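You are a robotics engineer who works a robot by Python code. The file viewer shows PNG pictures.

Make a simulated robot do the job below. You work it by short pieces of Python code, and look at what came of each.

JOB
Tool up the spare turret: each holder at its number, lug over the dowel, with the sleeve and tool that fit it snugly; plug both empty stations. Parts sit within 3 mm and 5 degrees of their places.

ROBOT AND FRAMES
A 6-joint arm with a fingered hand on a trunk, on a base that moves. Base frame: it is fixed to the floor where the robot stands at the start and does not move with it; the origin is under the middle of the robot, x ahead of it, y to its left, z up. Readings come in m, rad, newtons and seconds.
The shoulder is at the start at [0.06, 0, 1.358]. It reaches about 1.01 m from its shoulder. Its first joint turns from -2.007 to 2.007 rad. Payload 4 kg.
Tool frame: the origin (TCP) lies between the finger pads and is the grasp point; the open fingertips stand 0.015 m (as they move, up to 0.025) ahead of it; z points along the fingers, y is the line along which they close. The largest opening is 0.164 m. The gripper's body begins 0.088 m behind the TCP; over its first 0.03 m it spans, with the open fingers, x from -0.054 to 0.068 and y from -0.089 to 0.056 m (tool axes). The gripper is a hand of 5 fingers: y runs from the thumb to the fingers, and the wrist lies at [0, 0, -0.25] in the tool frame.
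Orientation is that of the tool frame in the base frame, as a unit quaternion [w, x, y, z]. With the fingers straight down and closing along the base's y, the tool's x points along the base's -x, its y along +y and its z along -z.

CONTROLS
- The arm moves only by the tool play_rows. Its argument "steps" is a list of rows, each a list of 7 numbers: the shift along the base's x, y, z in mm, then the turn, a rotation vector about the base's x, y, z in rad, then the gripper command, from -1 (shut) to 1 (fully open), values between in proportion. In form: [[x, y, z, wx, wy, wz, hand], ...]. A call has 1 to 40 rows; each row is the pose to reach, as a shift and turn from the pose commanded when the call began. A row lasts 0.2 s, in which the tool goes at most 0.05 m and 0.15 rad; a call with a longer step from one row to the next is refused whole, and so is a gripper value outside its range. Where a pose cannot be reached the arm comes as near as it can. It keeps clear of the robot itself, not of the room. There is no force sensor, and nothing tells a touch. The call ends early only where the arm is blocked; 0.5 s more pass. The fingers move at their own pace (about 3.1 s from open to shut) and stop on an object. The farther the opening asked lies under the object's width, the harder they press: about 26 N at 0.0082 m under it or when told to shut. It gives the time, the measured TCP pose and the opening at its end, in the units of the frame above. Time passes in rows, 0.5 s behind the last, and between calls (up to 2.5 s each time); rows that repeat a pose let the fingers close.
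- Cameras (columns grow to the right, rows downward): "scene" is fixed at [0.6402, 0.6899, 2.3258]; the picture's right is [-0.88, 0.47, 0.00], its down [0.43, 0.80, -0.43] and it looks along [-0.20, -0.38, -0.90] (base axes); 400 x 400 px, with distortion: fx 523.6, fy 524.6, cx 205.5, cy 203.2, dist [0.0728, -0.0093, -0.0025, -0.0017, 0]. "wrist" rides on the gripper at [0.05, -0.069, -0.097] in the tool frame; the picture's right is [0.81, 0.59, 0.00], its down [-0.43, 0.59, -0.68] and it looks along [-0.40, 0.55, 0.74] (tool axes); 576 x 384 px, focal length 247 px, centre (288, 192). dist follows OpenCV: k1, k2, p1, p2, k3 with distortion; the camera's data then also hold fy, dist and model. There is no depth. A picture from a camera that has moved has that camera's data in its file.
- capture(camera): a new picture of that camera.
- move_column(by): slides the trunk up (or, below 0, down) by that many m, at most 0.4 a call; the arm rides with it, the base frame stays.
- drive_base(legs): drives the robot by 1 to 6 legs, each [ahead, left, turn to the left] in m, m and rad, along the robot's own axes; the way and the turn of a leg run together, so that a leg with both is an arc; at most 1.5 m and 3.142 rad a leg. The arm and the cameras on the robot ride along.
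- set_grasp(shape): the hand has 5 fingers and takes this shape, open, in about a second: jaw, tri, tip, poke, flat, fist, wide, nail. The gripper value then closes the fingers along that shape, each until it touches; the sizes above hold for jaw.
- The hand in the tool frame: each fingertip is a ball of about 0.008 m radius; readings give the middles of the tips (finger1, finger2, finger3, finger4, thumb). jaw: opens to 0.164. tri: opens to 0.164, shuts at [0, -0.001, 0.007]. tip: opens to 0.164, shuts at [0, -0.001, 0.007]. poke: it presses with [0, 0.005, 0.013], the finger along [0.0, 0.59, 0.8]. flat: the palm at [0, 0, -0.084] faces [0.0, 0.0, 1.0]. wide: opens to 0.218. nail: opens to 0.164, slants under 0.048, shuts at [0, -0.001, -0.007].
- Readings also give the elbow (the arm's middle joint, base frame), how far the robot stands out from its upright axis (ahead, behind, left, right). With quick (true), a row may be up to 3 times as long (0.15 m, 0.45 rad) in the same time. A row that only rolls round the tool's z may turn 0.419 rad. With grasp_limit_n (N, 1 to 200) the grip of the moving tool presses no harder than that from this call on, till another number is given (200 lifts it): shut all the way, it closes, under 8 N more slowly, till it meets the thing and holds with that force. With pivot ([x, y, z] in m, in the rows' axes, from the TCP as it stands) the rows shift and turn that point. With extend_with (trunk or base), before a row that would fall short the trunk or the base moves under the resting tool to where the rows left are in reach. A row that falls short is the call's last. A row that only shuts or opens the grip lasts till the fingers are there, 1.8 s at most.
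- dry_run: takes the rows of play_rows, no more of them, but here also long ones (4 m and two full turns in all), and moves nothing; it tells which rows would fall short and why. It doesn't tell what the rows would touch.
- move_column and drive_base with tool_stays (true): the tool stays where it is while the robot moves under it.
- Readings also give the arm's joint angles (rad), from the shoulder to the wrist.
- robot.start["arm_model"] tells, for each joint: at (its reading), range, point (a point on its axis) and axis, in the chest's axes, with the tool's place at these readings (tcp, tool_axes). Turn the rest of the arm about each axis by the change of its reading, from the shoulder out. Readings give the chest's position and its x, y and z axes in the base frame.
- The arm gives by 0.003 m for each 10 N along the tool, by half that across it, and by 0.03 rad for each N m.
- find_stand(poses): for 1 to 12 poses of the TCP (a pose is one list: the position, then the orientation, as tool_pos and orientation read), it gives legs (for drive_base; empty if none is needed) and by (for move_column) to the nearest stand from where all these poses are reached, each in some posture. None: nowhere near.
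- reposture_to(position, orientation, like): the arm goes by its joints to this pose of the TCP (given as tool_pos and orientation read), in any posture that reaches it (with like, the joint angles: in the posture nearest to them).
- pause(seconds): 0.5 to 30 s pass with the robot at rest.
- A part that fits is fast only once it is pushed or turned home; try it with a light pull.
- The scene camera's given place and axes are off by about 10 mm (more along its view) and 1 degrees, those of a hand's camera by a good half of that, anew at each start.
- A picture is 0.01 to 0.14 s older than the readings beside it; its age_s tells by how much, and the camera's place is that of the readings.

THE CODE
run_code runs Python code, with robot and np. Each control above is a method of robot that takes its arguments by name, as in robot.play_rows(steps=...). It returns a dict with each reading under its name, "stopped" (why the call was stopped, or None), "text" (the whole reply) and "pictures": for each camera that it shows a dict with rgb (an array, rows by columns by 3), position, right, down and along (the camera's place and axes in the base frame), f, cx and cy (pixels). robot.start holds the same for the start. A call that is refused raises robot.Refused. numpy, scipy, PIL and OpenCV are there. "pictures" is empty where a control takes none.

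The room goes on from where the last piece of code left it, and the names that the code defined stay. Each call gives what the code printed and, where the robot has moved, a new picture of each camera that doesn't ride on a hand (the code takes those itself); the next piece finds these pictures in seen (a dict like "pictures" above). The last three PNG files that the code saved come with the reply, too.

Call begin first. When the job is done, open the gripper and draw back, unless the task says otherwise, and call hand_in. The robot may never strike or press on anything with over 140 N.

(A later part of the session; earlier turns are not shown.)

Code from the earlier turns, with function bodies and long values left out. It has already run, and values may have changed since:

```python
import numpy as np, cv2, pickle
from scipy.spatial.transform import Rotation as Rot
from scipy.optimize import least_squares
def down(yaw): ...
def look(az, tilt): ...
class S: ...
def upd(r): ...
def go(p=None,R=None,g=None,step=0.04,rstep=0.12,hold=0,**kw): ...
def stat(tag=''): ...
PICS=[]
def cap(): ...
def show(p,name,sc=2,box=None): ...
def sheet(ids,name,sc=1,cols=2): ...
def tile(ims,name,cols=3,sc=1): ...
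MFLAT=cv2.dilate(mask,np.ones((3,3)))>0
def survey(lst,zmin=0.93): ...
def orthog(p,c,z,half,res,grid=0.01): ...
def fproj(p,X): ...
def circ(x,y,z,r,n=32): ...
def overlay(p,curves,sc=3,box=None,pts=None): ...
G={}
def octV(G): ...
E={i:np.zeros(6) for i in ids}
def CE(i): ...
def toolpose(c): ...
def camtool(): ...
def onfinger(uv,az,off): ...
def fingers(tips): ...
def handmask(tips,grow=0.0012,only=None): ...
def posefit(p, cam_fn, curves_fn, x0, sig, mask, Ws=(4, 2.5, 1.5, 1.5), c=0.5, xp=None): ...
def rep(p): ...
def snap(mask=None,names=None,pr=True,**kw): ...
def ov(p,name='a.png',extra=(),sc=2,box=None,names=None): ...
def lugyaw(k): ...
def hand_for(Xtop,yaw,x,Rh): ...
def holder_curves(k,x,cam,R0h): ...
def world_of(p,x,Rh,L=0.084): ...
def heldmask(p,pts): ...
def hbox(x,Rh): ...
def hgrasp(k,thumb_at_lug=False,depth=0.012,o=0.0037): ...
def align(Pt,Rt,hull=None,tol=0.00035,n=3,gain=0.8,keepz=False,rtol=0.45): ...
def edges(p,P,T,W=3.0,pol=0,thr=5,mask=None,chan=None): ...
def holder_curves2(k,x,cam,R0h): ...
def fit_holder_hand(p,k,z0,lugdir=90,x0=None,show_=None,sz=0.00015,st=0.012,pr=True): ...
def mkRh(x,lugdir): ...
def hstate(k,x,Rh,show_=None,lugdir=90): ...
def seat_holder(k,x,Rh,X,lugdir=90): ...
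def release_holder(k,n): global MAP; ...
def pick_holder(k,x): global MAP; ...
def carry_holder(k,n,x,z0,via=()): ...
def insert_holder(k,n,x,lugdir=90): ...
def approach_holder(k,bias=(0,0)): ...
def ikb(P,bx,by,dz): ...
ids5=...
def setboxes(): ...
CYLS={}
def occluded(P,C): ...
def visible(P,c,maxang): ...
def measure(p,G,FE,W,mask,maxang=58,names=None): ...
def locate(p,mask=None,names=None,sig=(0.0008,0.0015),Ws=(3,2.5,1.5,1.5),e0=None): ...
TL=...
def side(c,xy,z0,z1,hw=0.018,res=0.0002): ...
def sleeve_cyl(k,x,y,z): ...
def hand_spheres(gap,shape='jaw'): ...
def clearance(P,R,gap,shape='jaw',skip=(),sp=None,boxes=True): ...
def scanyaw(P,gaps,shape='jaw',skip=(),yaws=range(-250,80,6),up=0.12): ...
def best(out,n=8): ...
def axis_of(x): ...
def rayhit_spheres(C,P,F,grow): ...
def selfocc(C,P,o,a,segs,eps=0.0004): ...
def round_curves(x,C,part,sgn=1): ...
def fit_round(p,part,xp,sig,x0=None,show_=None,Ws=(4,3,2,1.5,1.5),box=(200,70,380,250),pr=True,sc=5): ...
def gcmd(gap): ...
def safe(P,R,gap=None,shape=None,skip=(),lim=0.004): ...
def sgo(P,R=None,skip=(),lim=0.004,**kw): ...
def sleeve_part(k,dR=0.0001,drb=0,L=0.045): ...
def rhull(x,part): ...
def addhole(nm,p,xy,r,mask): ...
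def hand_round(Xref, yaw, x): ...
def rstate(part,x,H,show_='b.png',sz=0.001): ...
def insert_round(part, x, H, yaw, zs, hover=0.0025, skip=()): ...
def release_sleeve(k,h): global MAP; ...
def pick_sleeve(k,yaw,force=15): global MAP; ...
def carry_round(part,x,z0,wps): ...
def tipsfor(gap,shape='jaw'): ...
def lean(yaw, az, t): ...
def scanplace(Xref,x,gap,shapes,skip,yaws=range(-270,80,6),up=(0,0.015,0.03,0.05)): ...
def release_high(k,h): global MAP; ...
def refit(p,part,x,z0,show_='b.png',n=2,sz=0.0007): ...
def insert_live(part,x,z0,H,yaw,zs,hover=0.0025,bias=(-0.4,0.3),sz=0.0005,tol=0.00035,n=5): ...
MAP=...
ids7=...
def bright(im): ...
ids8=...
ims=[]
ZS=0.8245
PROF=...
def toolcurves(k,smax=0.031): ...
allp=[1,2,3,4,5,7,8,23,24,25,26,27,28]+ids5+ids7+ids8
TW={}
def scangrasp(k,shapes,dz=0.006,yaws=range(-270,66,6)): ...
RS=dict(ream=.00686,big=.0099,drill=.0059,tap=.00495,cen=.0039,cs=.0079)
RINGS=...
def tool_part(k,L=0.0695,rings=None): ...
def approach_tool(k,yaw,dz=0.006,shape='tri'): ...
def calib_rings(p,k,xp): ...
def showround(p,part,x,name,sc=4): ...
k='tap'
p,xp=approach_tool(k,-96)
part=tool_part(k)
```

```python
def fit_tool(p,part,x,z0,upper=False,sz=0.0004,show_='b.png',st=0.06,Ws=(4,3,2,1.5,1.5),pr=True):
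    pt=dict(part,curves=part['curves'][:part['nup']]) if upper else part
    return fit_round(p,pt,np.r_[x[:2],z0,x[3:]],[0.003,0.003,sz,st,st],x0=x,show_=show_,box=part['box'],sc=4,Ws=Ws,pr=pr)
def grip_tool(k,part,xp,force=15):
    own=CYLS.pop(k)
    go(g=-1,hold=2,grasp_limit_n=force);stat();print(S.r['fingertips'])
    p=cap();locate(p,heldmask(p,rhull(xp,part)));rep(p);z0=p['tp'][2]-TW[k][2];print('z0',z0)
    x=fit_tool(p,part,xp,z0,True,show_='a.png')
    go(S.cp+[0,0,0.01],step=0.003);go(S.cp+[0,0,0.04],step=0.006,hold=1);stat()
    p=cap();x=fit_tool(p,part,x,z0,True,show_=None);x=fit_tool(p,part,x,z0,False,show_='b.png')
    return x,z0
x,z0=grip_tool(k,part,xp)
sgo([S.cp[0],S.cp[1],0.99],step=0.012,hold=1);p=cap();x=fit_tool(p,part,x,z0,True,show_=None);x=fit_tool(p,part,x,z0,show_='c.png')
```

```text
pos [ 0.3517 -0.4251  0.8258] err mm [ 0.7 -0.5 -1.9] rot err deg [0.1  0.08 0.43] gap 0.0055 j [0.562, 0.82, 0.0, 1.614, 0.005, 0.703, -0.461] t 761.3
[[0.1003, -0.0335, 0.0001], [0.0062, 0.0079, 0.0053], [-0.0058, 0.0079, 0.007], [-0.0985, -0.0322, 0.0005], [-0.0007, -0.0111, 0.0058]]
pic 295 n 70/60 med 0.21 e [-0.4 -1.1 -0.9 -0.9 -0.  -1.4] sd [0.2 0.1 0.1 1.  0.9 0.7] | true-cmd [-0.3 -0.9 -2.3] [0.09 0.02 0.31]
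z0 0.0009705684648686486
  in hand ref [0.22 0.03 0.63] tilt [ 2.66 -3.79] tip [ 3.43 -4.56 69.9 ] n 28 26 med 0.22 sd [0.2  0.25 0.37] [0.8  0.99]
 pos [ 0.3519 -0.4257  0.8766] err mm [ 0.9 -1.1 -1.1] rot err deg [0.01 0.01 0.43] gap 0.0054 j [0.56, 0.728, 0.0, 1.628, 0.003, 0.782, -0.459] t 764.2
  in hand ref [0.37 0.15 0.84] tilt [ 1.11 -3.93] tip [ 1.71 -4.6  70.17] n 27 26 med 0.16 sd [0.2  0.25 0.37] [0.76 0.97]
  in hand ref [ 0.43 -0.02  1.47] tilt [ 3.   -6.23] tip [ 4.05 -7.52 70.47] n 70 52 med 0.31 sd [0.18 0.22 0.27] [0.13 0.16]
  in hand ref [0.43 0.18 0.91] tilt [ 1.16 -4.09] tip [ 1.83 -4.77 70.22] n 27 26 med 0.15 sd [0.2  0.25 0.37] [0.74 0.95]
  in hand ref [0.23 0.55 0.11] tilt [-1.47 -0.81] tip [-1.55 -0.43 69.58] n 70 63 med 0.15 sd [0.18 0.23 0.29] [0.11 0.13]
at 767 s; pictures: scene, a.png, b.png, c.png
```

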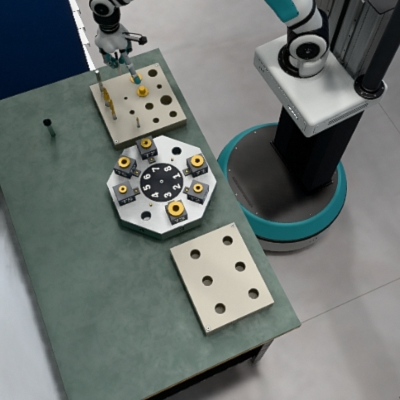

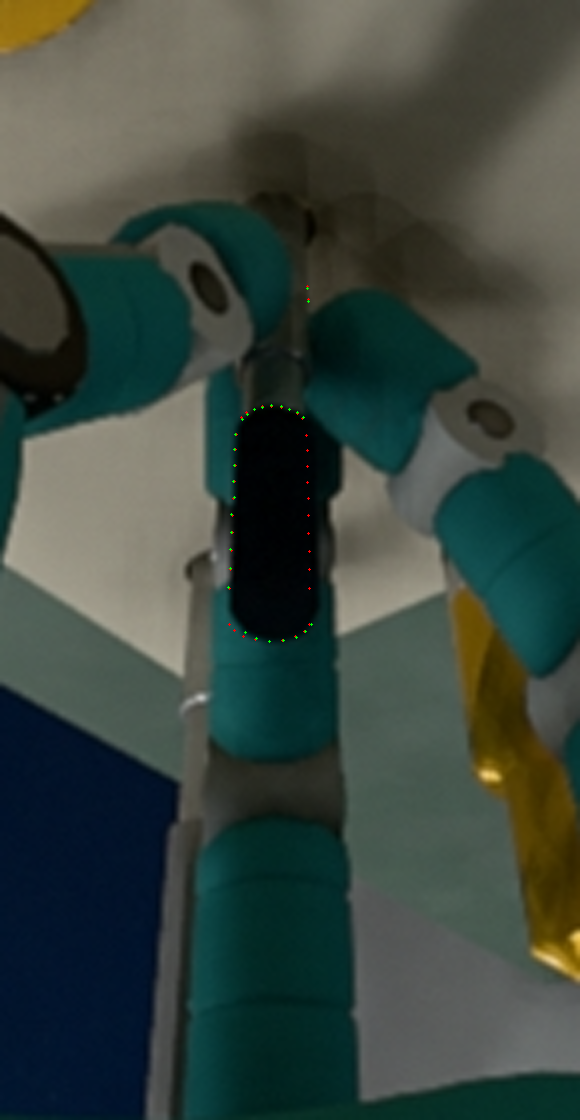

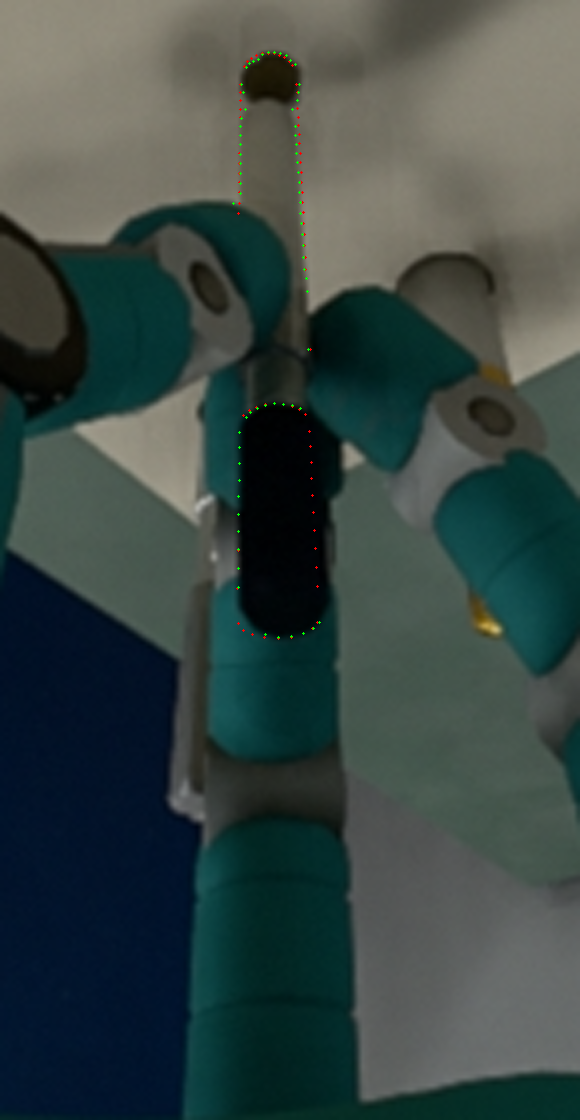

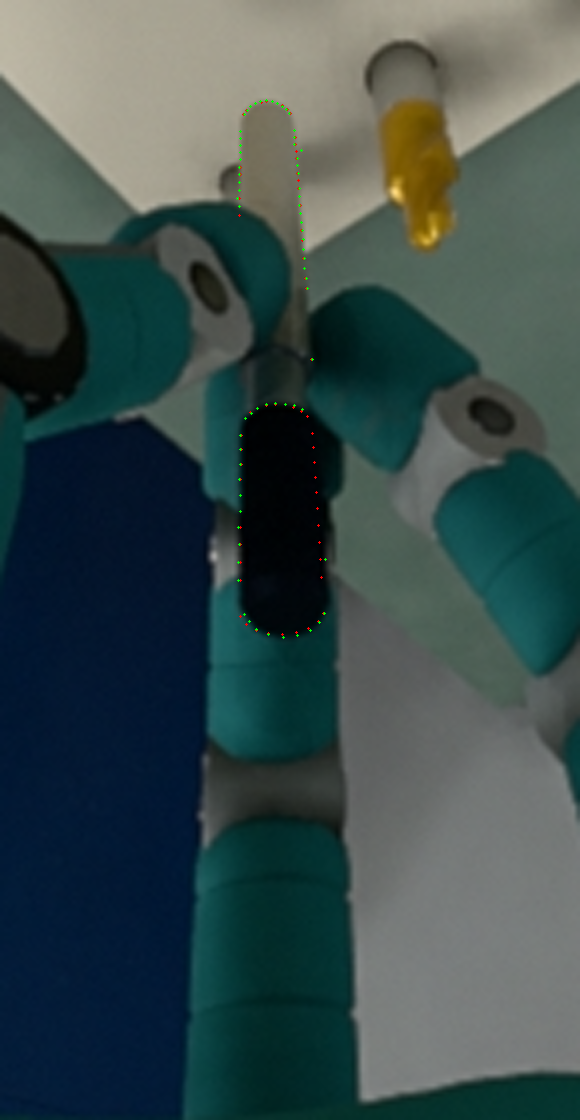

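```python
def carry_tool(part,x,z0,wps,skip=()):
    xs=[]
    for Q,yaw in wps:
        P,R=hand_round(Q,yaw,x);safe(P,R,gap=0.012,shape='tri2',skip=skip,lim=0.008);go(P,R,step=0.02,rstep=0.08,hold=1)
        p=cap();x1=fit_tool(p,part,x,z0,show_='b.png',Ws=(3,2,1.5,1.5));xs.append(x1);x=x1
    locate(p,heldmask(p,rhull(x,part)));rep(p);ov(p);return np.array(xs)
H=G['sF'][:3].copy();print([o for o in scanplace(H+[0,0,0.02],x,0.010,('tri','tri2'),('sF',),up=(0,0.03,0.06,0.1)) if o[1]>10])
xs=carry_tool(part,x,z0,[([0.33,-0.3,1.0],-40),([H[0],H[1]-0.035,1.0],-5),([H[0],H[1]-0.035,0.975],-5),([H[0],H[1],0.975],-5)])
```

```text
[(-270, 15.4, 'T7'), (-264, 15.4, 'T7'), (-258, 15.4, 'T7'), (-252, 15.4, 'T7'), (-246, 15.4, 'T7'), (-240, 15.4, 'T7'), (-234, 15.4, 'T7'), (-228, 15.4, 'T7'), (-222, 15.4, 'T7'), (-216, 15.4, 'T7'), (-210, 15.4, 'T7'), (-204, 15.4, 'T7'), (-198, 11.5, 'sD'), (-162, 12.1, 'sD'), (-156, 15.4, 'T7'), (-150, 15.4, 'T7'), (-144, 15.4, 'T7'), (-138, 15.4, 'T7'), (-132, 15.4, 'T7'), (-126, 15.4, 'T7'), (-120, 15.4, 'T7'), (-114, 15.4, 'T7'), (-108, 15.4, 'T7'), (-102, 15.4, 'T7'), (-96, 15.4, 'T7'), (-90, 15.4, 'T7'), (-84, 15.4, 'T7'), (-78, 15.4, 'T7'), (-72, 15.4, 'T7'), (-66, 15.4, 'T7'), (-60, 15.4, 'T7'), (-54, 15.4, 'T7'), (-48, 15.4, 'T7'), (-42, 15.4, 'T7'), (-36, 15.4, 'T7'), (-30, 15.4, 'T7'), (-24, 15.4, 'T7'), (-18, 15.4, 'T7'), (-12, 15.4, 'T7'), (-6, 15.4, 'T7'), (0, 15.4, 'T7'), (6, 15.4, 'T7'), (12, 15.4, 'T7'), (60, 15.4, 'T7'), (66, 15.4, 'T7'), (72, 15.4, 'T7'), (78, 15.4, 'T7')]
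  in hand ref [0.35 0.51 0.12] tilt [-1.64 -0.74] tip [-1.65 -0.38 69.59] n 71 61 med 0.19 sd [0.19 0.24 0.29] [0.11 0.14]
  in hand ref [0.3  0.58 0.29] tilt [-1.36 -1.03] tip [-1.35 -0.66 69.76] n 65 56 med 0.17 sd [0.2  0.25 0.31] [0.12 0.15]
  in hand ref [0.21 0.65 0.47] tilt [-1.45 -1.06] tip [-1.55 -0.64 69.93] n 60 53 med 0.21 sd [0.21 0.25 0.32] [0.13 0.15]
  in hand ref [0.23 0.56 0.35] tilt [-1.55 -1.41] tip [-1.65 -1.14 69.8 ] n 64 50 med 0.25 sd [0.2  0.25 0.31] [0.13 0.15]
pic 301 n 191/147 med 0.25 e [-0.1  0.7  0.1  0.4  0.8 -1.2] sd [0.2 0.2 0.2 0.7 0.8 0.6] | true-cmd [ 0.9 -1.  -2.2] [-0.37 -0.1   0.01]
at 774 s; pictures: scene, b.png, a.png
```

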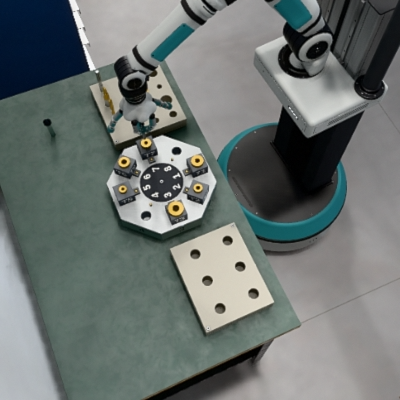

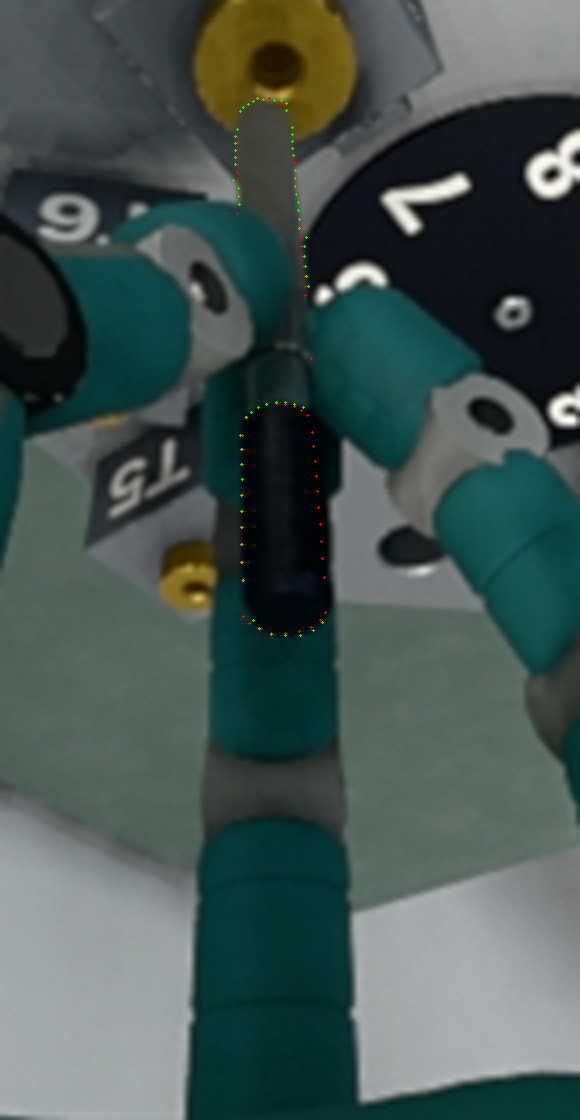

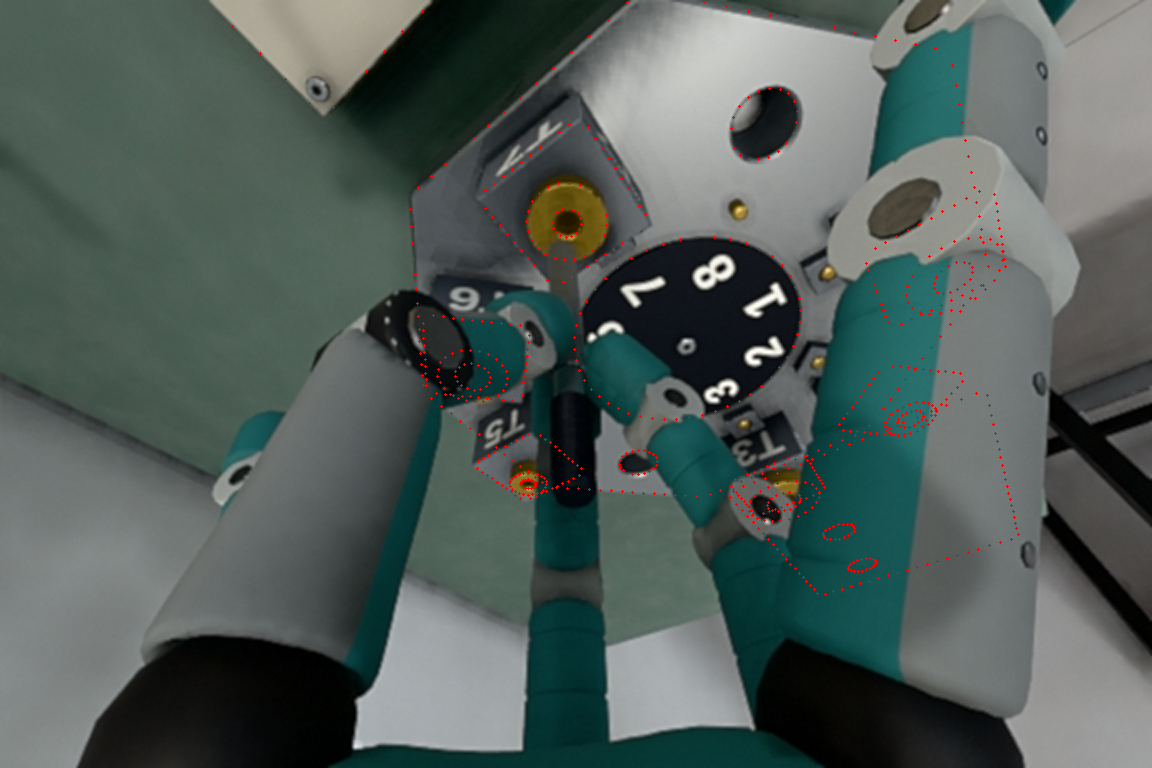

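```python
h15=r'''
def tstate(part,x,H,show_='b.png'):
    p=cap();locate(p,heldmask(p,rhull(x,part)));X=p['tp']+p['tR'].apply(x[:3]);vis=(X-H)[2]-0.004
    cv=part['curves'][:part['nup']]
    if vis>0.024: cv=cv+[('l',part['segs'][-1][0],0.018,min(vis,0.064),12,1.)]
    x1=fit_round(p,dict(part,curves=cv),x,[0.0006,0.0006,0.002,0.008,0.008],show_=show_,pr=False,box=part['box'],sc=4,Ws=(5,3,2,1.5))
    print(f"   pic {p['id']} inl {p['info']['inl']} ref-H mm",np.round((X-H)*1000,1),'true-cmd',np.round((p['tp']-p['cp'])*1000,1),'slip',np.round((x1-x)[:3]*1000,1),np.round(np.degrees((x1-x)[3:]),1))
    return p,X,x1
def hover_tool(part,x,z0,H,yaw):
    L=part['L'];d0=PICS[-1]['tp']-PICS[-1]['cp']
    P,R=hand_round(H+[0,0,L+0.013],yaw,x);go(P-d0,R,step=0.005,hold=1)
    p=cap();x=fit_tool(p,part,x,z0,show_='c.png',Ws=(2,1.5,1.5));locate(p,heldmask(p,rhull(x,part)))
    d0=p['tp']-p['cp'];dr=(p['tR']*p['cR'].inv()).as_rotvec()
    P,R=hand_round(H+[0,0,L+0.0025],yaw,x);go(P-d0,Rot.from_rotvec(-0.5*dr)*R,step=0.003,hold=1)
    tl=x[:3]+axis_of(x)*L
    for it in range(6):
        p=cap();locate(p,heldmask(p,rhull(x,part)));d=H+[0,0,0.0025]-(p['tp']+p['tR'].apply(tl));dr=(R*p['tR'].inv()).as_rotvec()
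        print(f"  pic {p['id']} inl {p['info']['inl']} tip off",np.round(-d*1000,2),'rot',np.round(-np.degrees(dr),2))
        if np.linalg.norm(d[:2])<0.00033+0.00006*it or it==5: break
        assert np.linalg.norm(d)<0.005
        go(S.cp+0.7*d,hold=1)
    ct=p['cam'];show(overlay(ct,[circ(*H,part['segs'][-1][0]+0.0011,24)[0]]+[p['tp']+p['tR'].apply(c[0]) for c in round_curves(x,camtool()['position'],part)[-1:]],8,(245,90,325,170)),'a.png',1)
    return x,L+0.0025-d[2]
def lower_tool(part,x,H,z,zs):
    for j,zt in enumerate(zs):
        go(S.cp+[0,0,zt-z],step=0.0013 if zt>0.06 else 0.002,hold=1);p,X,x1=tstate(part,x,H);z=(X-H)[2]
        if z-zt>0.0016 or x1[2]-x[2]<-0.0016: print('RESIST at',round((z-(x1[2]-x[2]))*1000,1));return False,z
    return True,z
'''
open('h15.py','w').write(h15); exec(h15)
x=xs[-1];x,z=hover_tool(part,x,0.0007,H,-5)
ok,z=lower_tool(part,x,H,z,[0.0655,0.058])
```

```text
in hand ref [ 0.43  0.28 -0.08] tilt [-1.73 -1.3 ] tip [-1.67 -1.29 69.38] n 66 59 med 0.22 sd [0.2  0.25 0.3 ] [0.12 0.14]
  pic 303 inl 139 tip off [-0.03  0.86  0.48] rot [-0.02 -0.19  0.05]
  pic 304 inl 147 tip off [ 0.06 -0.42  0.32] rot [ 0.02 -0.15 -0.01]
  pic 305 inl 147 tip off [ 0.01 -0.32  0.36] rot [ 0.01 -0.16 -0.02]
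   pic 306 inl 148 ref-H mm [-0.4  0.2 64.9] true-cmd [ 1.  -0.9 -2.3] slip [ 0.4 -0.6 -0.5] [0.3 0.2]
   pic 307 inl 149 ref-H mm [-0.1 -0.2 58.4] true-cmd [ 1.3 -1.3 -2. ] slip [ 0.4 -0.7 -0.5] [0.6 0.4]
at 780 s; pictures: scene, c.png, a.png, b.png
```

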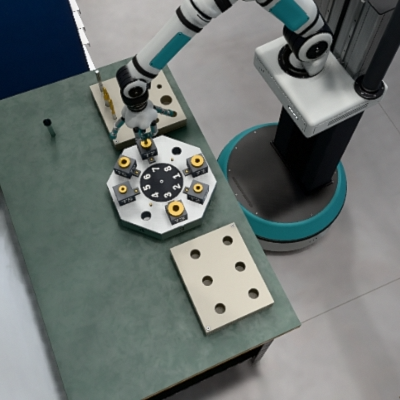

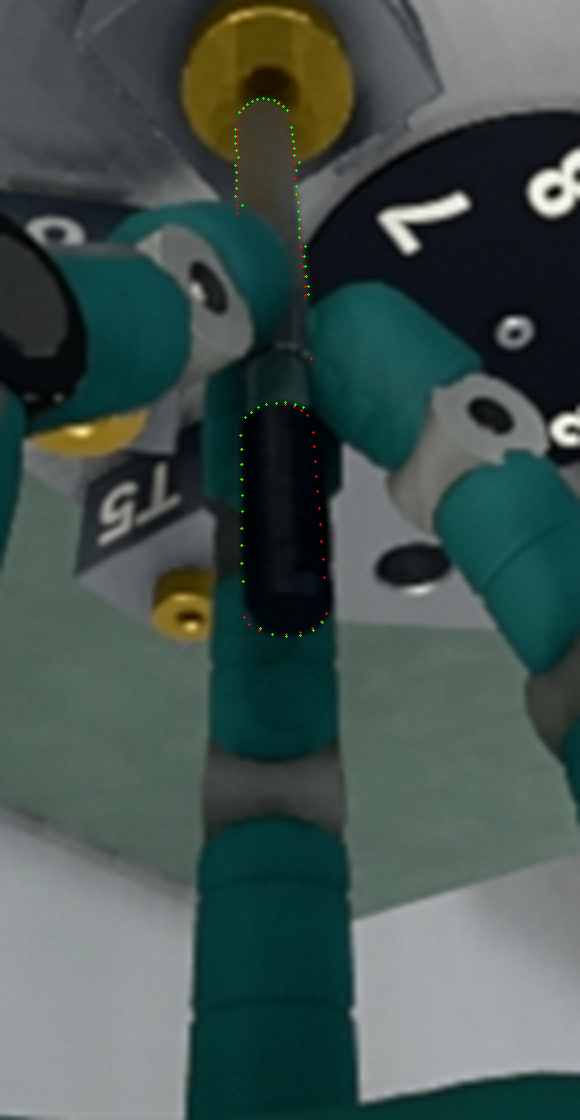

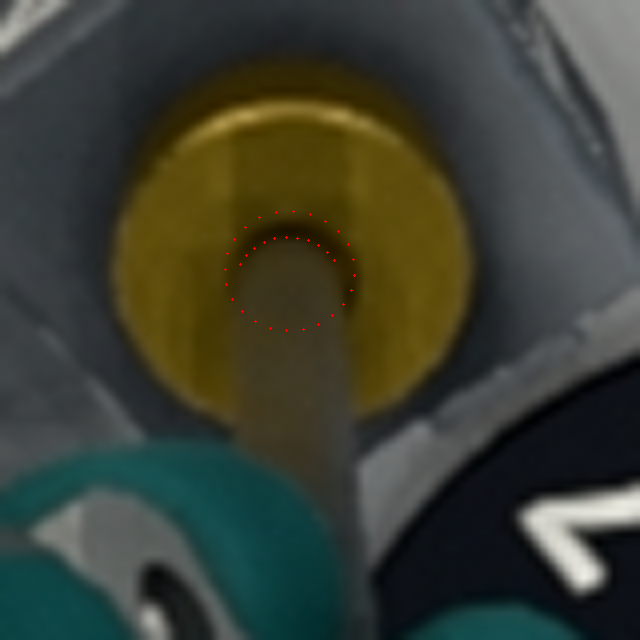

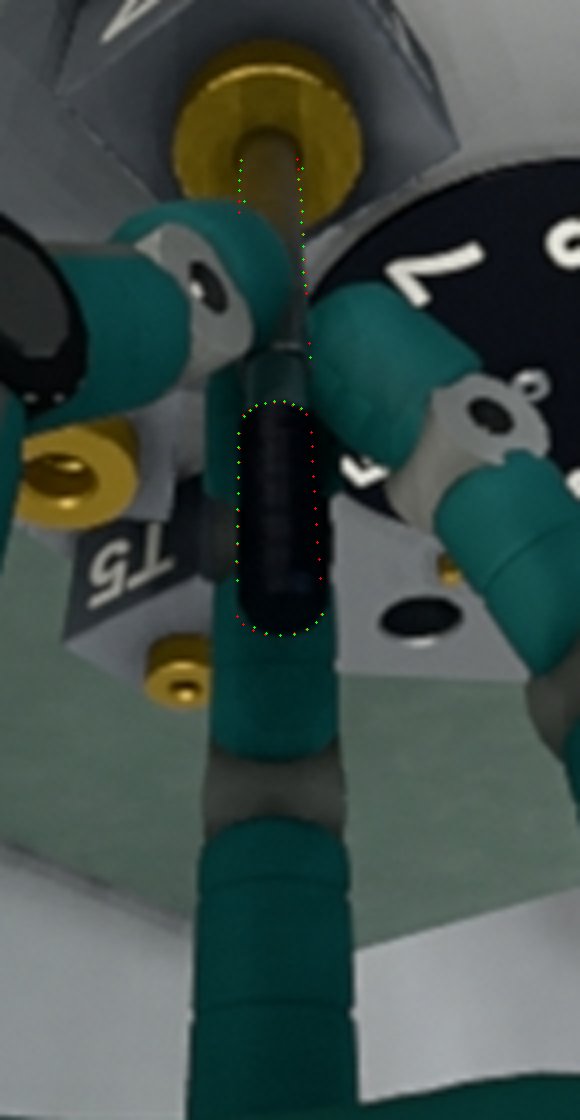

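```python
import inspect
import io
ok,z=lower_tool(part,x,H,z,[0.048,0.038,0.028,0.025,0.023,0.021,0.0195,0.018]);print(ok,z);stat()
```

```text
pic 308 inl 152 ref-H mm [-0.3 -0.4 47.4] true-cmd [ 1.1 -1.5 -2.5] slip [ 0.4 -0.6 -0.4] [0.5 0.4]
   pic 309 inl 140 ref-H mm [-0.1 -0.1 38.7] true-cmd [ 1.3 -1.1 -1.8] slip [ 0.3 -0.5 -0.6] [0.1 0.1]
   pic 310 inl 129 ref-H mm [ 0.1  0.1 27.6] true-cmd [ 1.5 -0.9 -2.2] slip [ 0.1 -0.5 -0.7] [-0.2 -0. ]
   pic 311 inl 125 ref-H mm [ 0.1  0.3 24.9] true-cmd [ 1.5 -0.8 -2.3] slip [ 0.3 -0.5 -0.7] [-0.   0.1]
   pic 312 inl 127 ref-H mm [-0.   0.5 23.2] true-cmd [ 1.3 -0.6 -2.2] slip [ 0.3 -0.5 -0.9] [0. 0.]
   pic 313 inl 128 ref-H mm [-0.1  0.5 21.4] true-cmd [ 1.2 -0.5 -1.8] slip [ 0.4 -0.6 -1.1] [-0.   0.1]
   pic 314 inl 117 ref-H mm [ 0.   0.5 21. ] true-cmd [ 1.4 -0.6 -0.3] slip [ 0.3 -0.5 -1.2] [-0.1  0. ]
   pic 315 inl 128 ref-H mm [ 0.6  0.5 20.2] true-cmd [ 1.9 -0.5  1.9] slip [ 0.5 -0.5 -2. ] [0. 0.]
RESIST at 22.2
False 0.020177330021917017
 pos [ 0.3853 -0.1744  0.8994] err mm [2.7 0.5 3. ] rot err deg [-0.03 -0.19  0.07] gap 0.006 j [0.12, 0.588, 0.0, 1.805, 0.031, 0.773, -1.627] t 787.7
at 788 s; pictures: scene, b.png
```

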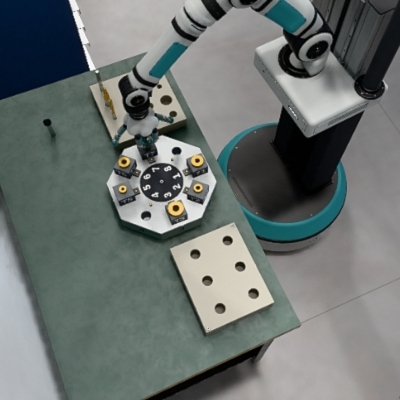

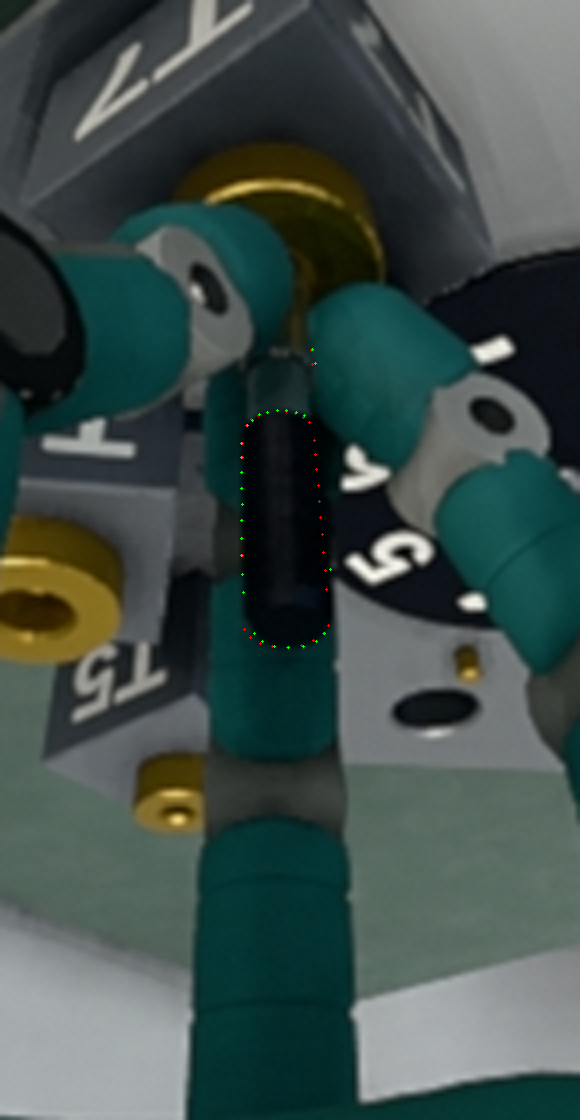

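```python
INST={}
def install_cyls(k,H,zs):
    out=[]
    for j,(r,s0,s1) in enumerate(PROF[k]):
        out.append((H[0],H[1],r+0.0003,zs-s1,zs-s0+(0.005 if j==0 else 0)))
    CYLS[k]=out;INST[k]=np.r_[H[:2],zs]
def release_tool(k,H,zrest,back,si):
    if back: go(S.cp+[0,0,back],step=0.002,hold=1)
    stat()
    top=max(r for r,_,_ in PROF[k])*2
    go(g=gcmd(RS[k]*2+0.005),hold=1);go(g=gcmd(top+0.014),hold=2);stat()
    p=cap();show(p['rgb'],'a.png',2)
    install_cyls(k,H,H[2]+zrest)
    if si in MAP: MAP.remove(si)
    zt=CYLS[k][0][4]
    go(S.cp+[0,0,0.01],step=0.004);go([S.cp[0],S.cp[1],zt+0.04],step=0.012,hold=1);stat()
    p=cap();locate(p);rep(p);ov(p);return p
p=release_tool('tap',H,0.021,0.003,'siF')
```

```text
pos [ 0.3854 -0.1749  0.8999] err mm [2.8 0.  0.5] rot err deg [-0.03 -0.19  0.07] gap 0.0057 j [0.12, 0.586, 0.0, 1.805, 0.031, 0.775, -1.627] t 788.8
 pos [ 0.3829 -0.1745  0.8976] err mm [ 0.3  0.4 -1.8] rot err deg [-0.15 -0.3   0.07] gap 0.0237 j [0.12, 0.59, 0.0, 1.806, 0.031, 0.771, -1.627] t 791.4
 pos [ 0.3833 -0.1758  0.9816] err mm [ 0.7 -0.9 -0.1] rot err deg [-0.03 -0.3   0.07] gap 0.0237 j [0.122, 0.449, 0.0, 1.784, 0.028, 0.934, -1.621] t 794.2
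pic 317 n 243/201 med 0.25 e [-0.6  0.  -0.3 -0.7  2.  -1.1] sd [0.2 0.2 0.2 0.7 0.8 0.5] | true-cmd [ 0.6 -1.2 -1.9] [-0.09 -0.23  0.  ]
at 794 s; pictures: scene, a.png
```

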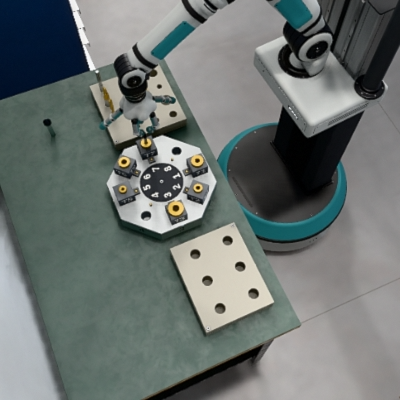

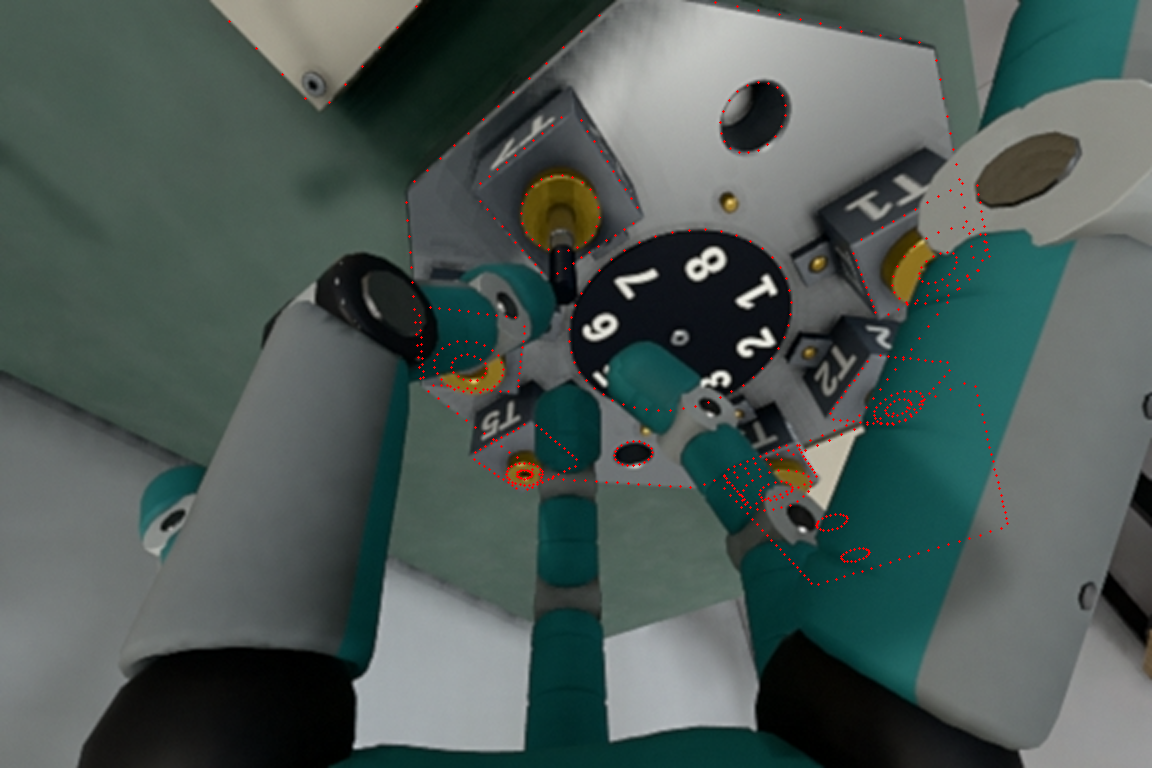

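```python
SL={'cen':'sB','cs':'sD','drill':'sE','ream':'sA','big':'sC'}
bak=dict(CYLS);bi=dict(INST)
for kk in ['cen','cs','drill','ream','big']:
    CYLS.pop(kk)
    Hh=G[SL[kk]][:3];top=max(r for r,_,_ in PROF[kk])*2
    o=scanplace(Hh+[0,0,0.02],np.zeros(5),top+0.014,('tri','tri2'),(SL[kk],),up=(0,0.015,0.03,0.05,0.07))
    print(kk,sorted(best(o,14),key=lambda t:t[0]) if False else best(o,14))
    install_cyls(kk,Hh,Hh[2]+0.021)
CYLS.clear();CYLS.update(bak);INST.clear();INST.update(bi)
for kk in ['cen','drill','ream','big']: print(kk,best(scangrasp(kk,('tri','tri2')),10))
```

```text
cen [(-270, 15.4, 'T5'), (-264, 15.4, 'T5'), (-258, 15.4, 'T5'), (-252, 15.4, 'T5'), (-246, 15.4, 'T5'), (-240, 15.4, 'T5'), (-234, 15.4, 'T5'), (-228, 15.4, 'T5'), (-222, 15.4, 'T5'), (-216, 15.4, 'T5'), (-210, 15.4, 'T5'), (-204, 15.4, 'T5'), (-198, 15.4, 'T5'), (-192, 15.4, 'T5')]
cs [(-258, 15.4, 'T6'), (-252, 15.4, 'T6'), (-246, 15.4, 'T6'), (-240, 15.4, 'T6'), (-234, 15.4, 'T6'), (-228, 15.4, 'T6'), (-222, 15.4, 'T6'), (-216, 15.4, 'T6'), (-210, 15.4, 'T6'), (-204, 15.4, 'T6'), (-198, 15.4, 'T6'), (-192, 15.4, 'T6'), (-186, 15.4, 'T6'), (-180, 15.4, 'T6')]
drill [(-270, 15.7, 'T2'), (-264, 15.7, 'T2'), (-258, 15.7, 'T2'), (-252, 15.7, 'T2'), (-246, 15.7, 'T2'), (-240, 15.7, 'T2'), (-234, 15.7, 'T2'), (-228, 15.7, 'T2'), (-222, 15.7, 'T2'), (-216, 15.7, 'T2'), (-210, 15.7, 'T2'), (-150, 15.7, 'T2'), (-144, 15.7, 'T2'), (-138, 15.7, 'T2')]
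ream [(-258, 15.8, 'T1'), (-252, 15.8, 'T1'), (-246, 15.8, 'T1'), (-240, 15.8, 'T1'), (-234, 15.8, 'T1'), (-228, 15.8, 'T1'), (-222, 15.8, 'T1'), (-216, 15.8, 'T1'), (-210, 15.8, 'T1'), (-204, 15.8, 'T1'), (-198, 15.8, 'T1'), (-192, 15.8, 'T1'), (-186, 15.8, 'T1'), (-156, 15.8, 'drill')]
big [(-270, 15.9, 'T3'), (-264, 15.9, 'T3'), (-258, 15.9, 'T3'), (-252, 15.9, 'T3'), (-246, 15.9, 'T3'), (-240, 15.9, 'T3'), (-234, 15.9, 'T3'), (-228, 15.9, 'T3'), (-222, 15.9, 'T3'), (-216, 15.9, 'T3'), (-210, 15.9, 'T3'), (-204, 15.9, 'T3'), (-198, 15.9, 'T3'), (-192, 15.9, 'T3')]
cen [(-204, 18.1, 'stray'), (-198, 18.1, 'stray'), (-192, 18.1, 'stray'), (-186, 18.1, 'stray'), (-180, 18.1, 'stray'), (-174, 18.1, 'stray'), (-168, 18.1, 'stray'), (-6, 18.1, 'stray'), (0, 18.1, 'stray'), (6, 18.1, 'stray')]
drill [(-258, 18.1, 'stray'), (-108, 18.1, 'stray'), (-42, 18.1, 'stray'), (36, 18.1, 'stray'), (-186, 17.1, 'big'), (-114, 17.1, 'big'), (-264, 16.2, 'big'), (-48, 16.2, 'big'), (30, 15.9, 'big'), (-252, 14.7, 'big')]
ream [(-222, 18.1, 'stray'), (-144, 18.1, 'stray'), (-78, 18.1, 'stray'), (-6, 17.4, 'big'), (-228, 16.5, 'big'), (-84, 16.5, 'big'), (-150, 16.1, 'big'), (-72, 14.5, 'big'), (0, 14.5, 'big'), (-216, 13.4, 'big')]
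big [(-24, 3.8, 'drill'), (48, 3.8, 'drill'), (-204, 2.9, 'ream'), (-132, 2.9, 'ream'), (-168, 2.4, 'drill'), (-240, 1.9, 'drill'), (-96, 1.9, 'drill'), (12, 1.5, 'ream'), (-54, 1.3, 'drill'), (18, 1.3, 'drill')]
at 794 s; pictures: none, as the robot has not moved
```

```python
k='cen';sgo([S.cp[0],S.cp[1],1.0])
p,xp=approach_tool(k,-195)
print(RINGS[k]);calib_rings(p,k,xp);part=tool_part(k);showround(p,part,xp,'b.png')
```

```text
Traceback (most recent call last):
  File "code95", line 2, in <module>
    p,xp=approach_tool(k,-195)
         ~~~~~~~~~~~~~^^^^^^^^
  File "code85", line 11, in approach_tool
    sgo([P[0],P[1],max(S.cp[2],0.96)],R,g=gcmd(top+0.013))
    ~~~^^^^^^^^^^^^^^^^^^^^^^^^^^^^^^^^^^^^^^^^^^^^^^^^^^^
  File "code56", line 23, in sgo
    R=S.cR if R is None else R;safe(np.array(P,float),R,skip=skip,lim=lim);return go(P,R,**kw)
                               ~~~~^^^^^^^^^^^^^^^^^^^^^^^^^^^^^^^^^^^^^^^
  File "code56", line 19, in safe
    c=chk([(P,R)]);assert c[1]>0.03 and c[2]<1e-3,c
                          ^^^^^^^^^^^^^^^^^^^^^^^
AssertionError: (array([ 0.34,  0.42,  0.  ,  1.77, -0.  ,  0.95, -4.79]), np.float64(-1.79), np.float64(0.0))
at 795 s; pictures: scene
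```

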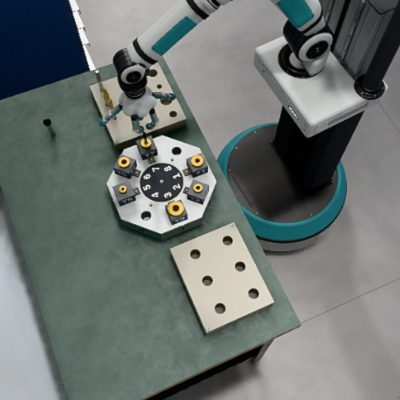

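```python
sgo([0.37,-0.24,1.0],down(-100))
p,xp=approach_tool(k,-195)
print(RINGS[k]);calib_rings(p,k,xp);part=tool_part(k);showround(p,part,xp,'b.png')
```

```text
pic 318 inl 85 off mm [ 1.07 -1.21 -2.09] deg [0.06 0.24 0.21]
  pic 319 inl 99 off mm [-0.16  0.67 -0.42] deg [0.07 0.29 0.4 ]
  pic 320 inl 97 off mm [0.32 0.5  0.61] deg [ 0.19 -0.41 -0.1 ]
  pic 321 inl 81 off mm [ 0.75  0.08 -0.13] deg [ 0.32 -0.55 -0.14]
  pic 322 inl 68 off mm [ 0.18  0.14 -0.38] deg [-0.17 -0.25 -0.15]
 pos [ 0.361  -0.2981  0.8257] err mm [ 1.2 -0.9 -1.3] rot err deg [-0.01 -0.2   0.09] gap 0.0215 j [0.346, 0.73, 0.0, 1.798, -0.003, 0.607, 1.496] t 806.8
pre-grasp [-0.1415  0.1779  0.6165] [-0.1992 -0.0697]
[(0.0039, -0.005, -60, 60, 1.0)]
ring -0.005 -> [-0.0064] (8, 7)
at 807 s; pictures: scene, a.png, b.png
```

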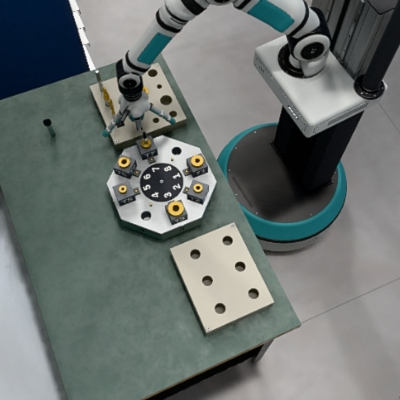

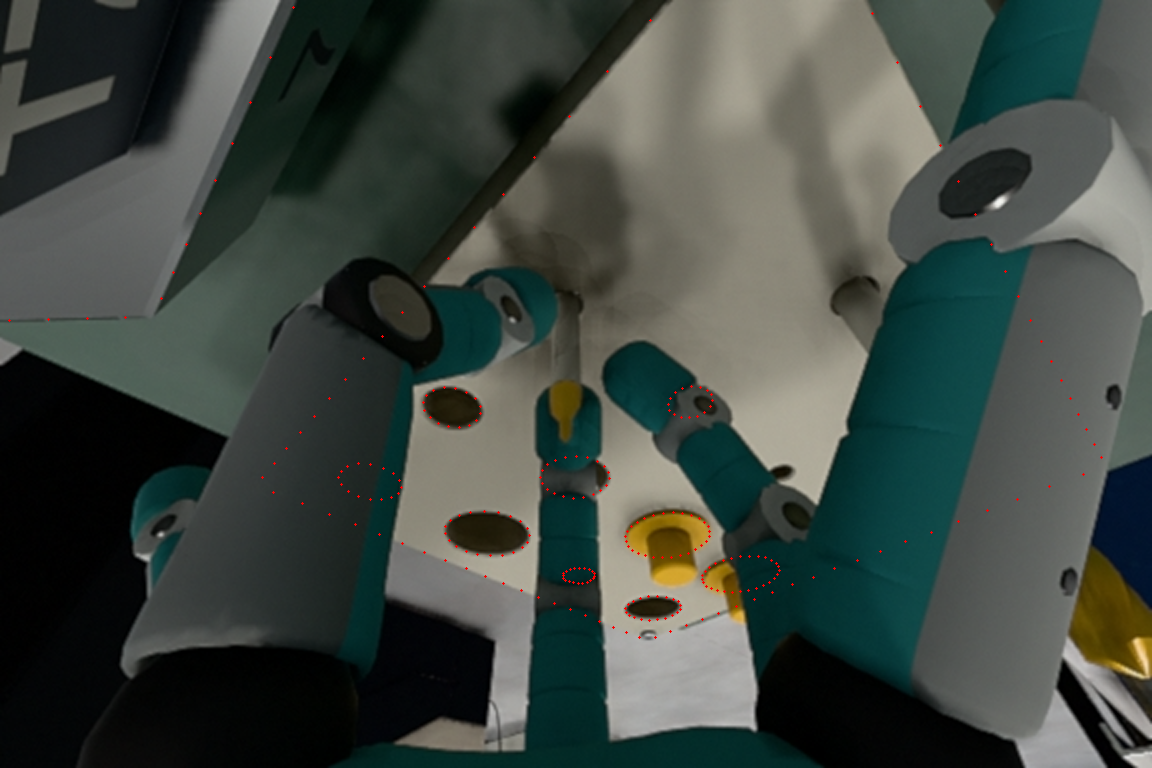

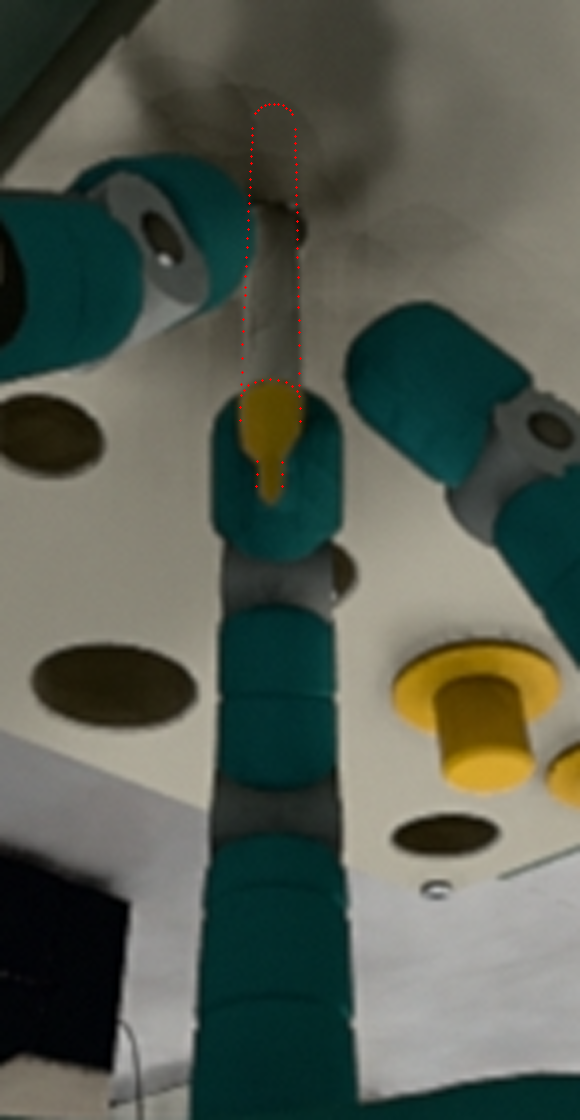

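```python
x,z0=grip_tool(k,part,xp)
go([S.cp[0],S.cp[1],0.90],step=0.01,hold=1);stat()
p=cap();x=fit_tool(p,part,xp,z0)
```

```text
pos [ 0.3609 -0.2981  0.8257] err mm [ 1.1 -0.9 -1.3] rot err deg [-0.01 -0.2   0.09] gap 0.0033 j [0.346, 0.73, 0.0, 1.798, -0.003, 0.607, 1.496] t 808.7
[[0.0991, -0.0322, 0.001], [0.0051, 0.0071, 0.0064], [-0.0048, 0.0074, 0.007], [-0.0974, -0.0321, -0.0002], [-0.0006, -0.0093, 0.006]]
pic 323 n 59/46 med 0.32 e [ 0.6  0.4  0.7 -0.1 -0.2  2. ] sd [0.2 0.2 0.2 1.1 1.1 0.7] | true-cmd [ 1.5 -0.3 -1.7] [ 0.16 -0.27  0.19]
z0 0.0008233952877677586
  in hand ref [-0.75  2.01  0.7 ] tilt [ 0.65 -0.63] tip [ 0.03  1.25 70.19] n 20 18 med 0.19 sd [0.4  0.55 0.39] [2.03 2.69]
 pos [ 0.3598 -0.2981  0.8758] err mm [-0.  -0.9 -1.2] rot err deg [-0.01 -0.2   0.09] gap 0.0041 j [0.346, 0.628, 0.0, 1.813, -0.003, 0.695, 1.496] t 811.9
  in hand ref [-0.91  2.13  0.73] tilt [ 0.73 -0.31] tip [-0.03  1.76 70.23] n 20 18 med 0.17 sd [0.4  0.55 0.39] [2.03 2.68]
  in hand ref [-0.95  1.9   0.75] tilt [ 0.74 -1.58] tip [-0.05 -0.02 70.22] n 58 56 med 0.07 sd [0.21 0.29 0.39] [0.12 0.16]
 pos [ 0.3614 -0.2991  0.8992] err mm [ 1.6 -1.9 -0.8] rot err deg [-0.01 -0.2   0.09] gap 0.0037 j [0.347, 0.581, 0.0, 1.817, -0.003, 0.738, 1.494] t 813.0
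  in hand ref [-0.64  1.73  0.71] tilt [-0.27 -1.67] tip [-0.97 -0.3  70.18] n 60 56 med 0.09 sd [0.22 0.29 0.39] [0.13 0.17]
at 813 s; pictures: scene, a.png, b.png
```

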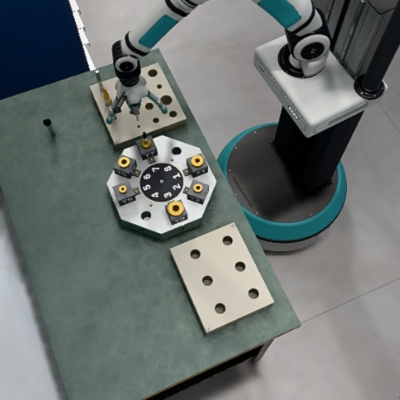

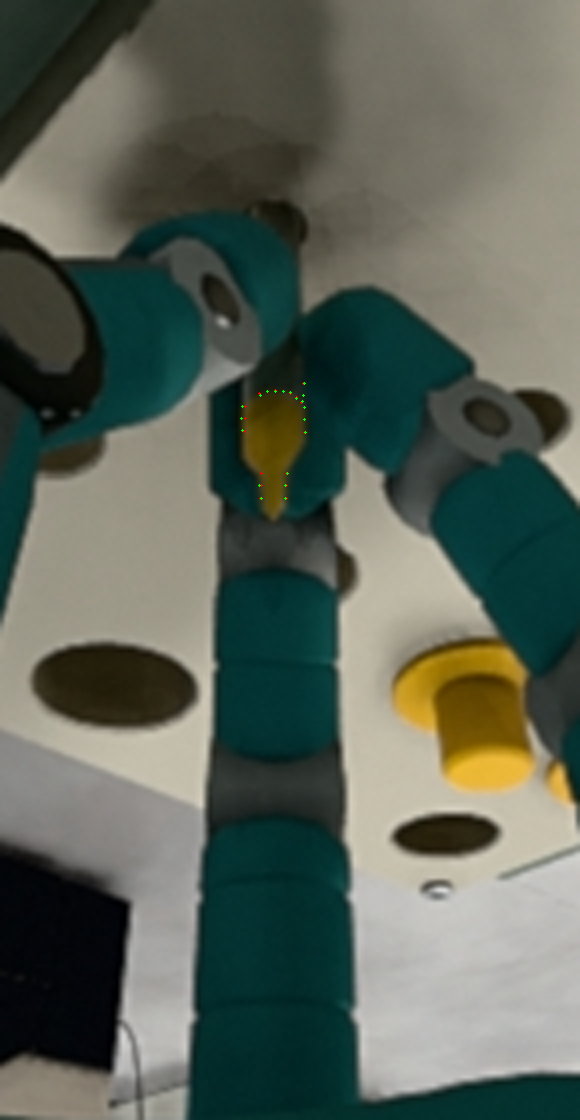

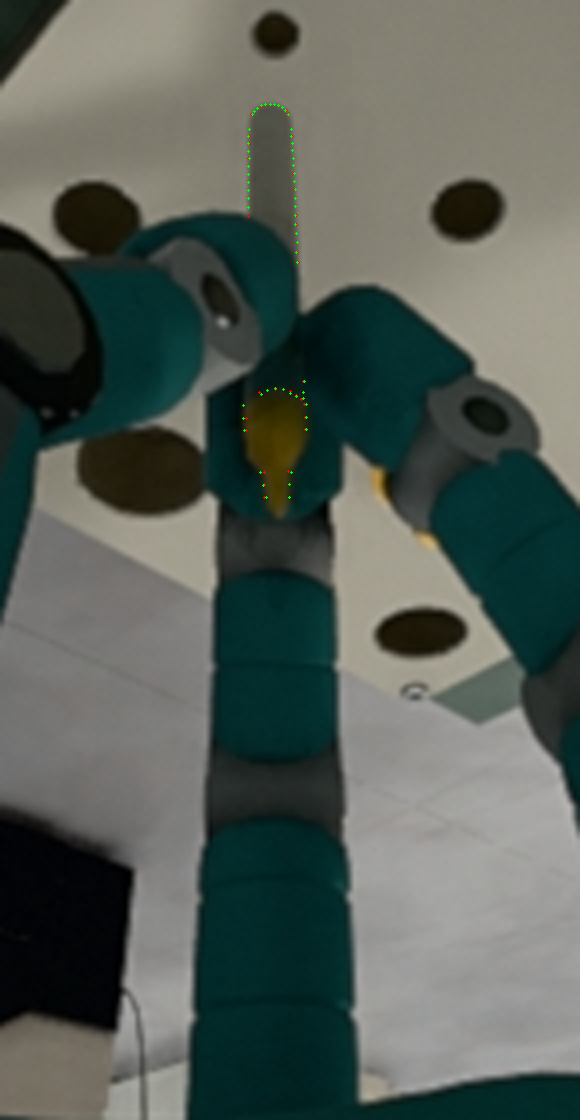

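```python
H=G['sB'][:3];yaw=-195
sgo([S.cp[0],S.cp[1],1.0],step=0.02)
xs=carry_tool(part,x,z0,[(np.r_[0.46,-0.20,1.0],yaw),(np.r_[H[:2],1.0],yaw),(np.r_[H[:2],0.975],yaw)])
x,z=hover_tool(part,xs[-1],z0,H,yaw);print(x,z)
```

```text
in hand ref [-0.97  2.12  0.78] tilt [0.47 0.  ] tip [-0.4   2.12 70.27] n 56 54 med 0.09 sd [0.21 0.29 0.39] [0.12 0.15]
  in hand ref [-0.45  1.96  0.57] tilt [-0.49 -1.14] tip [-1.05  0.58 70.05] n 61 58 med 0.23 sd [0.21 0.28 0.39] [0.12 0.16]
  in hand ref [-0.79  2.03  0.67] tilt [-0.19 -0.9 ] tip [-1.02  0.94 70.16] n 57 52 med 0.14 sd [0.22 0.29 0.39] [0.12 0.16]
pic 328 n 411/309 med 0.37 e [ 0.6  0.8  0.5 -3.   1.6  1.3] sd [0.1 0.1 0.1 0.3 0.6 0.3] | true-cmd [ 1.4  1.1 -2.3] [0.03 0.01 0.27]
  in hand ref [-0.85  2.05  0.77] tilt [ 0.02 -0.98] tip [-0.82  0.86 70.26] n 60 50 med 0.18 sd [0.21 0.29 0.39] [0.13 0.17]
  pic 330 inl 250 tip off [ 0.28  0.61 -0.66] rot [-0.08  0.07  0.24]
  pic 331 inl 261 tip off [ 0.58 -0.04 -0.5 ] rot [-0.09  0.01  0.24]
  pic 332 inl 259 tip off [-0.36 -0.44  0.28] rot [-0.09 -0.    0.22]
  pic 333 inl 262 tip off [ 0.23  0.27 -0.18] rot [-0.09  0.02  0.23]
[-0.0008  0.0021  0.0008  0.0004 -0.0171] 0.07181506637921303
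at 825 s; pictures: scene, b.png, c.png, a.png
```

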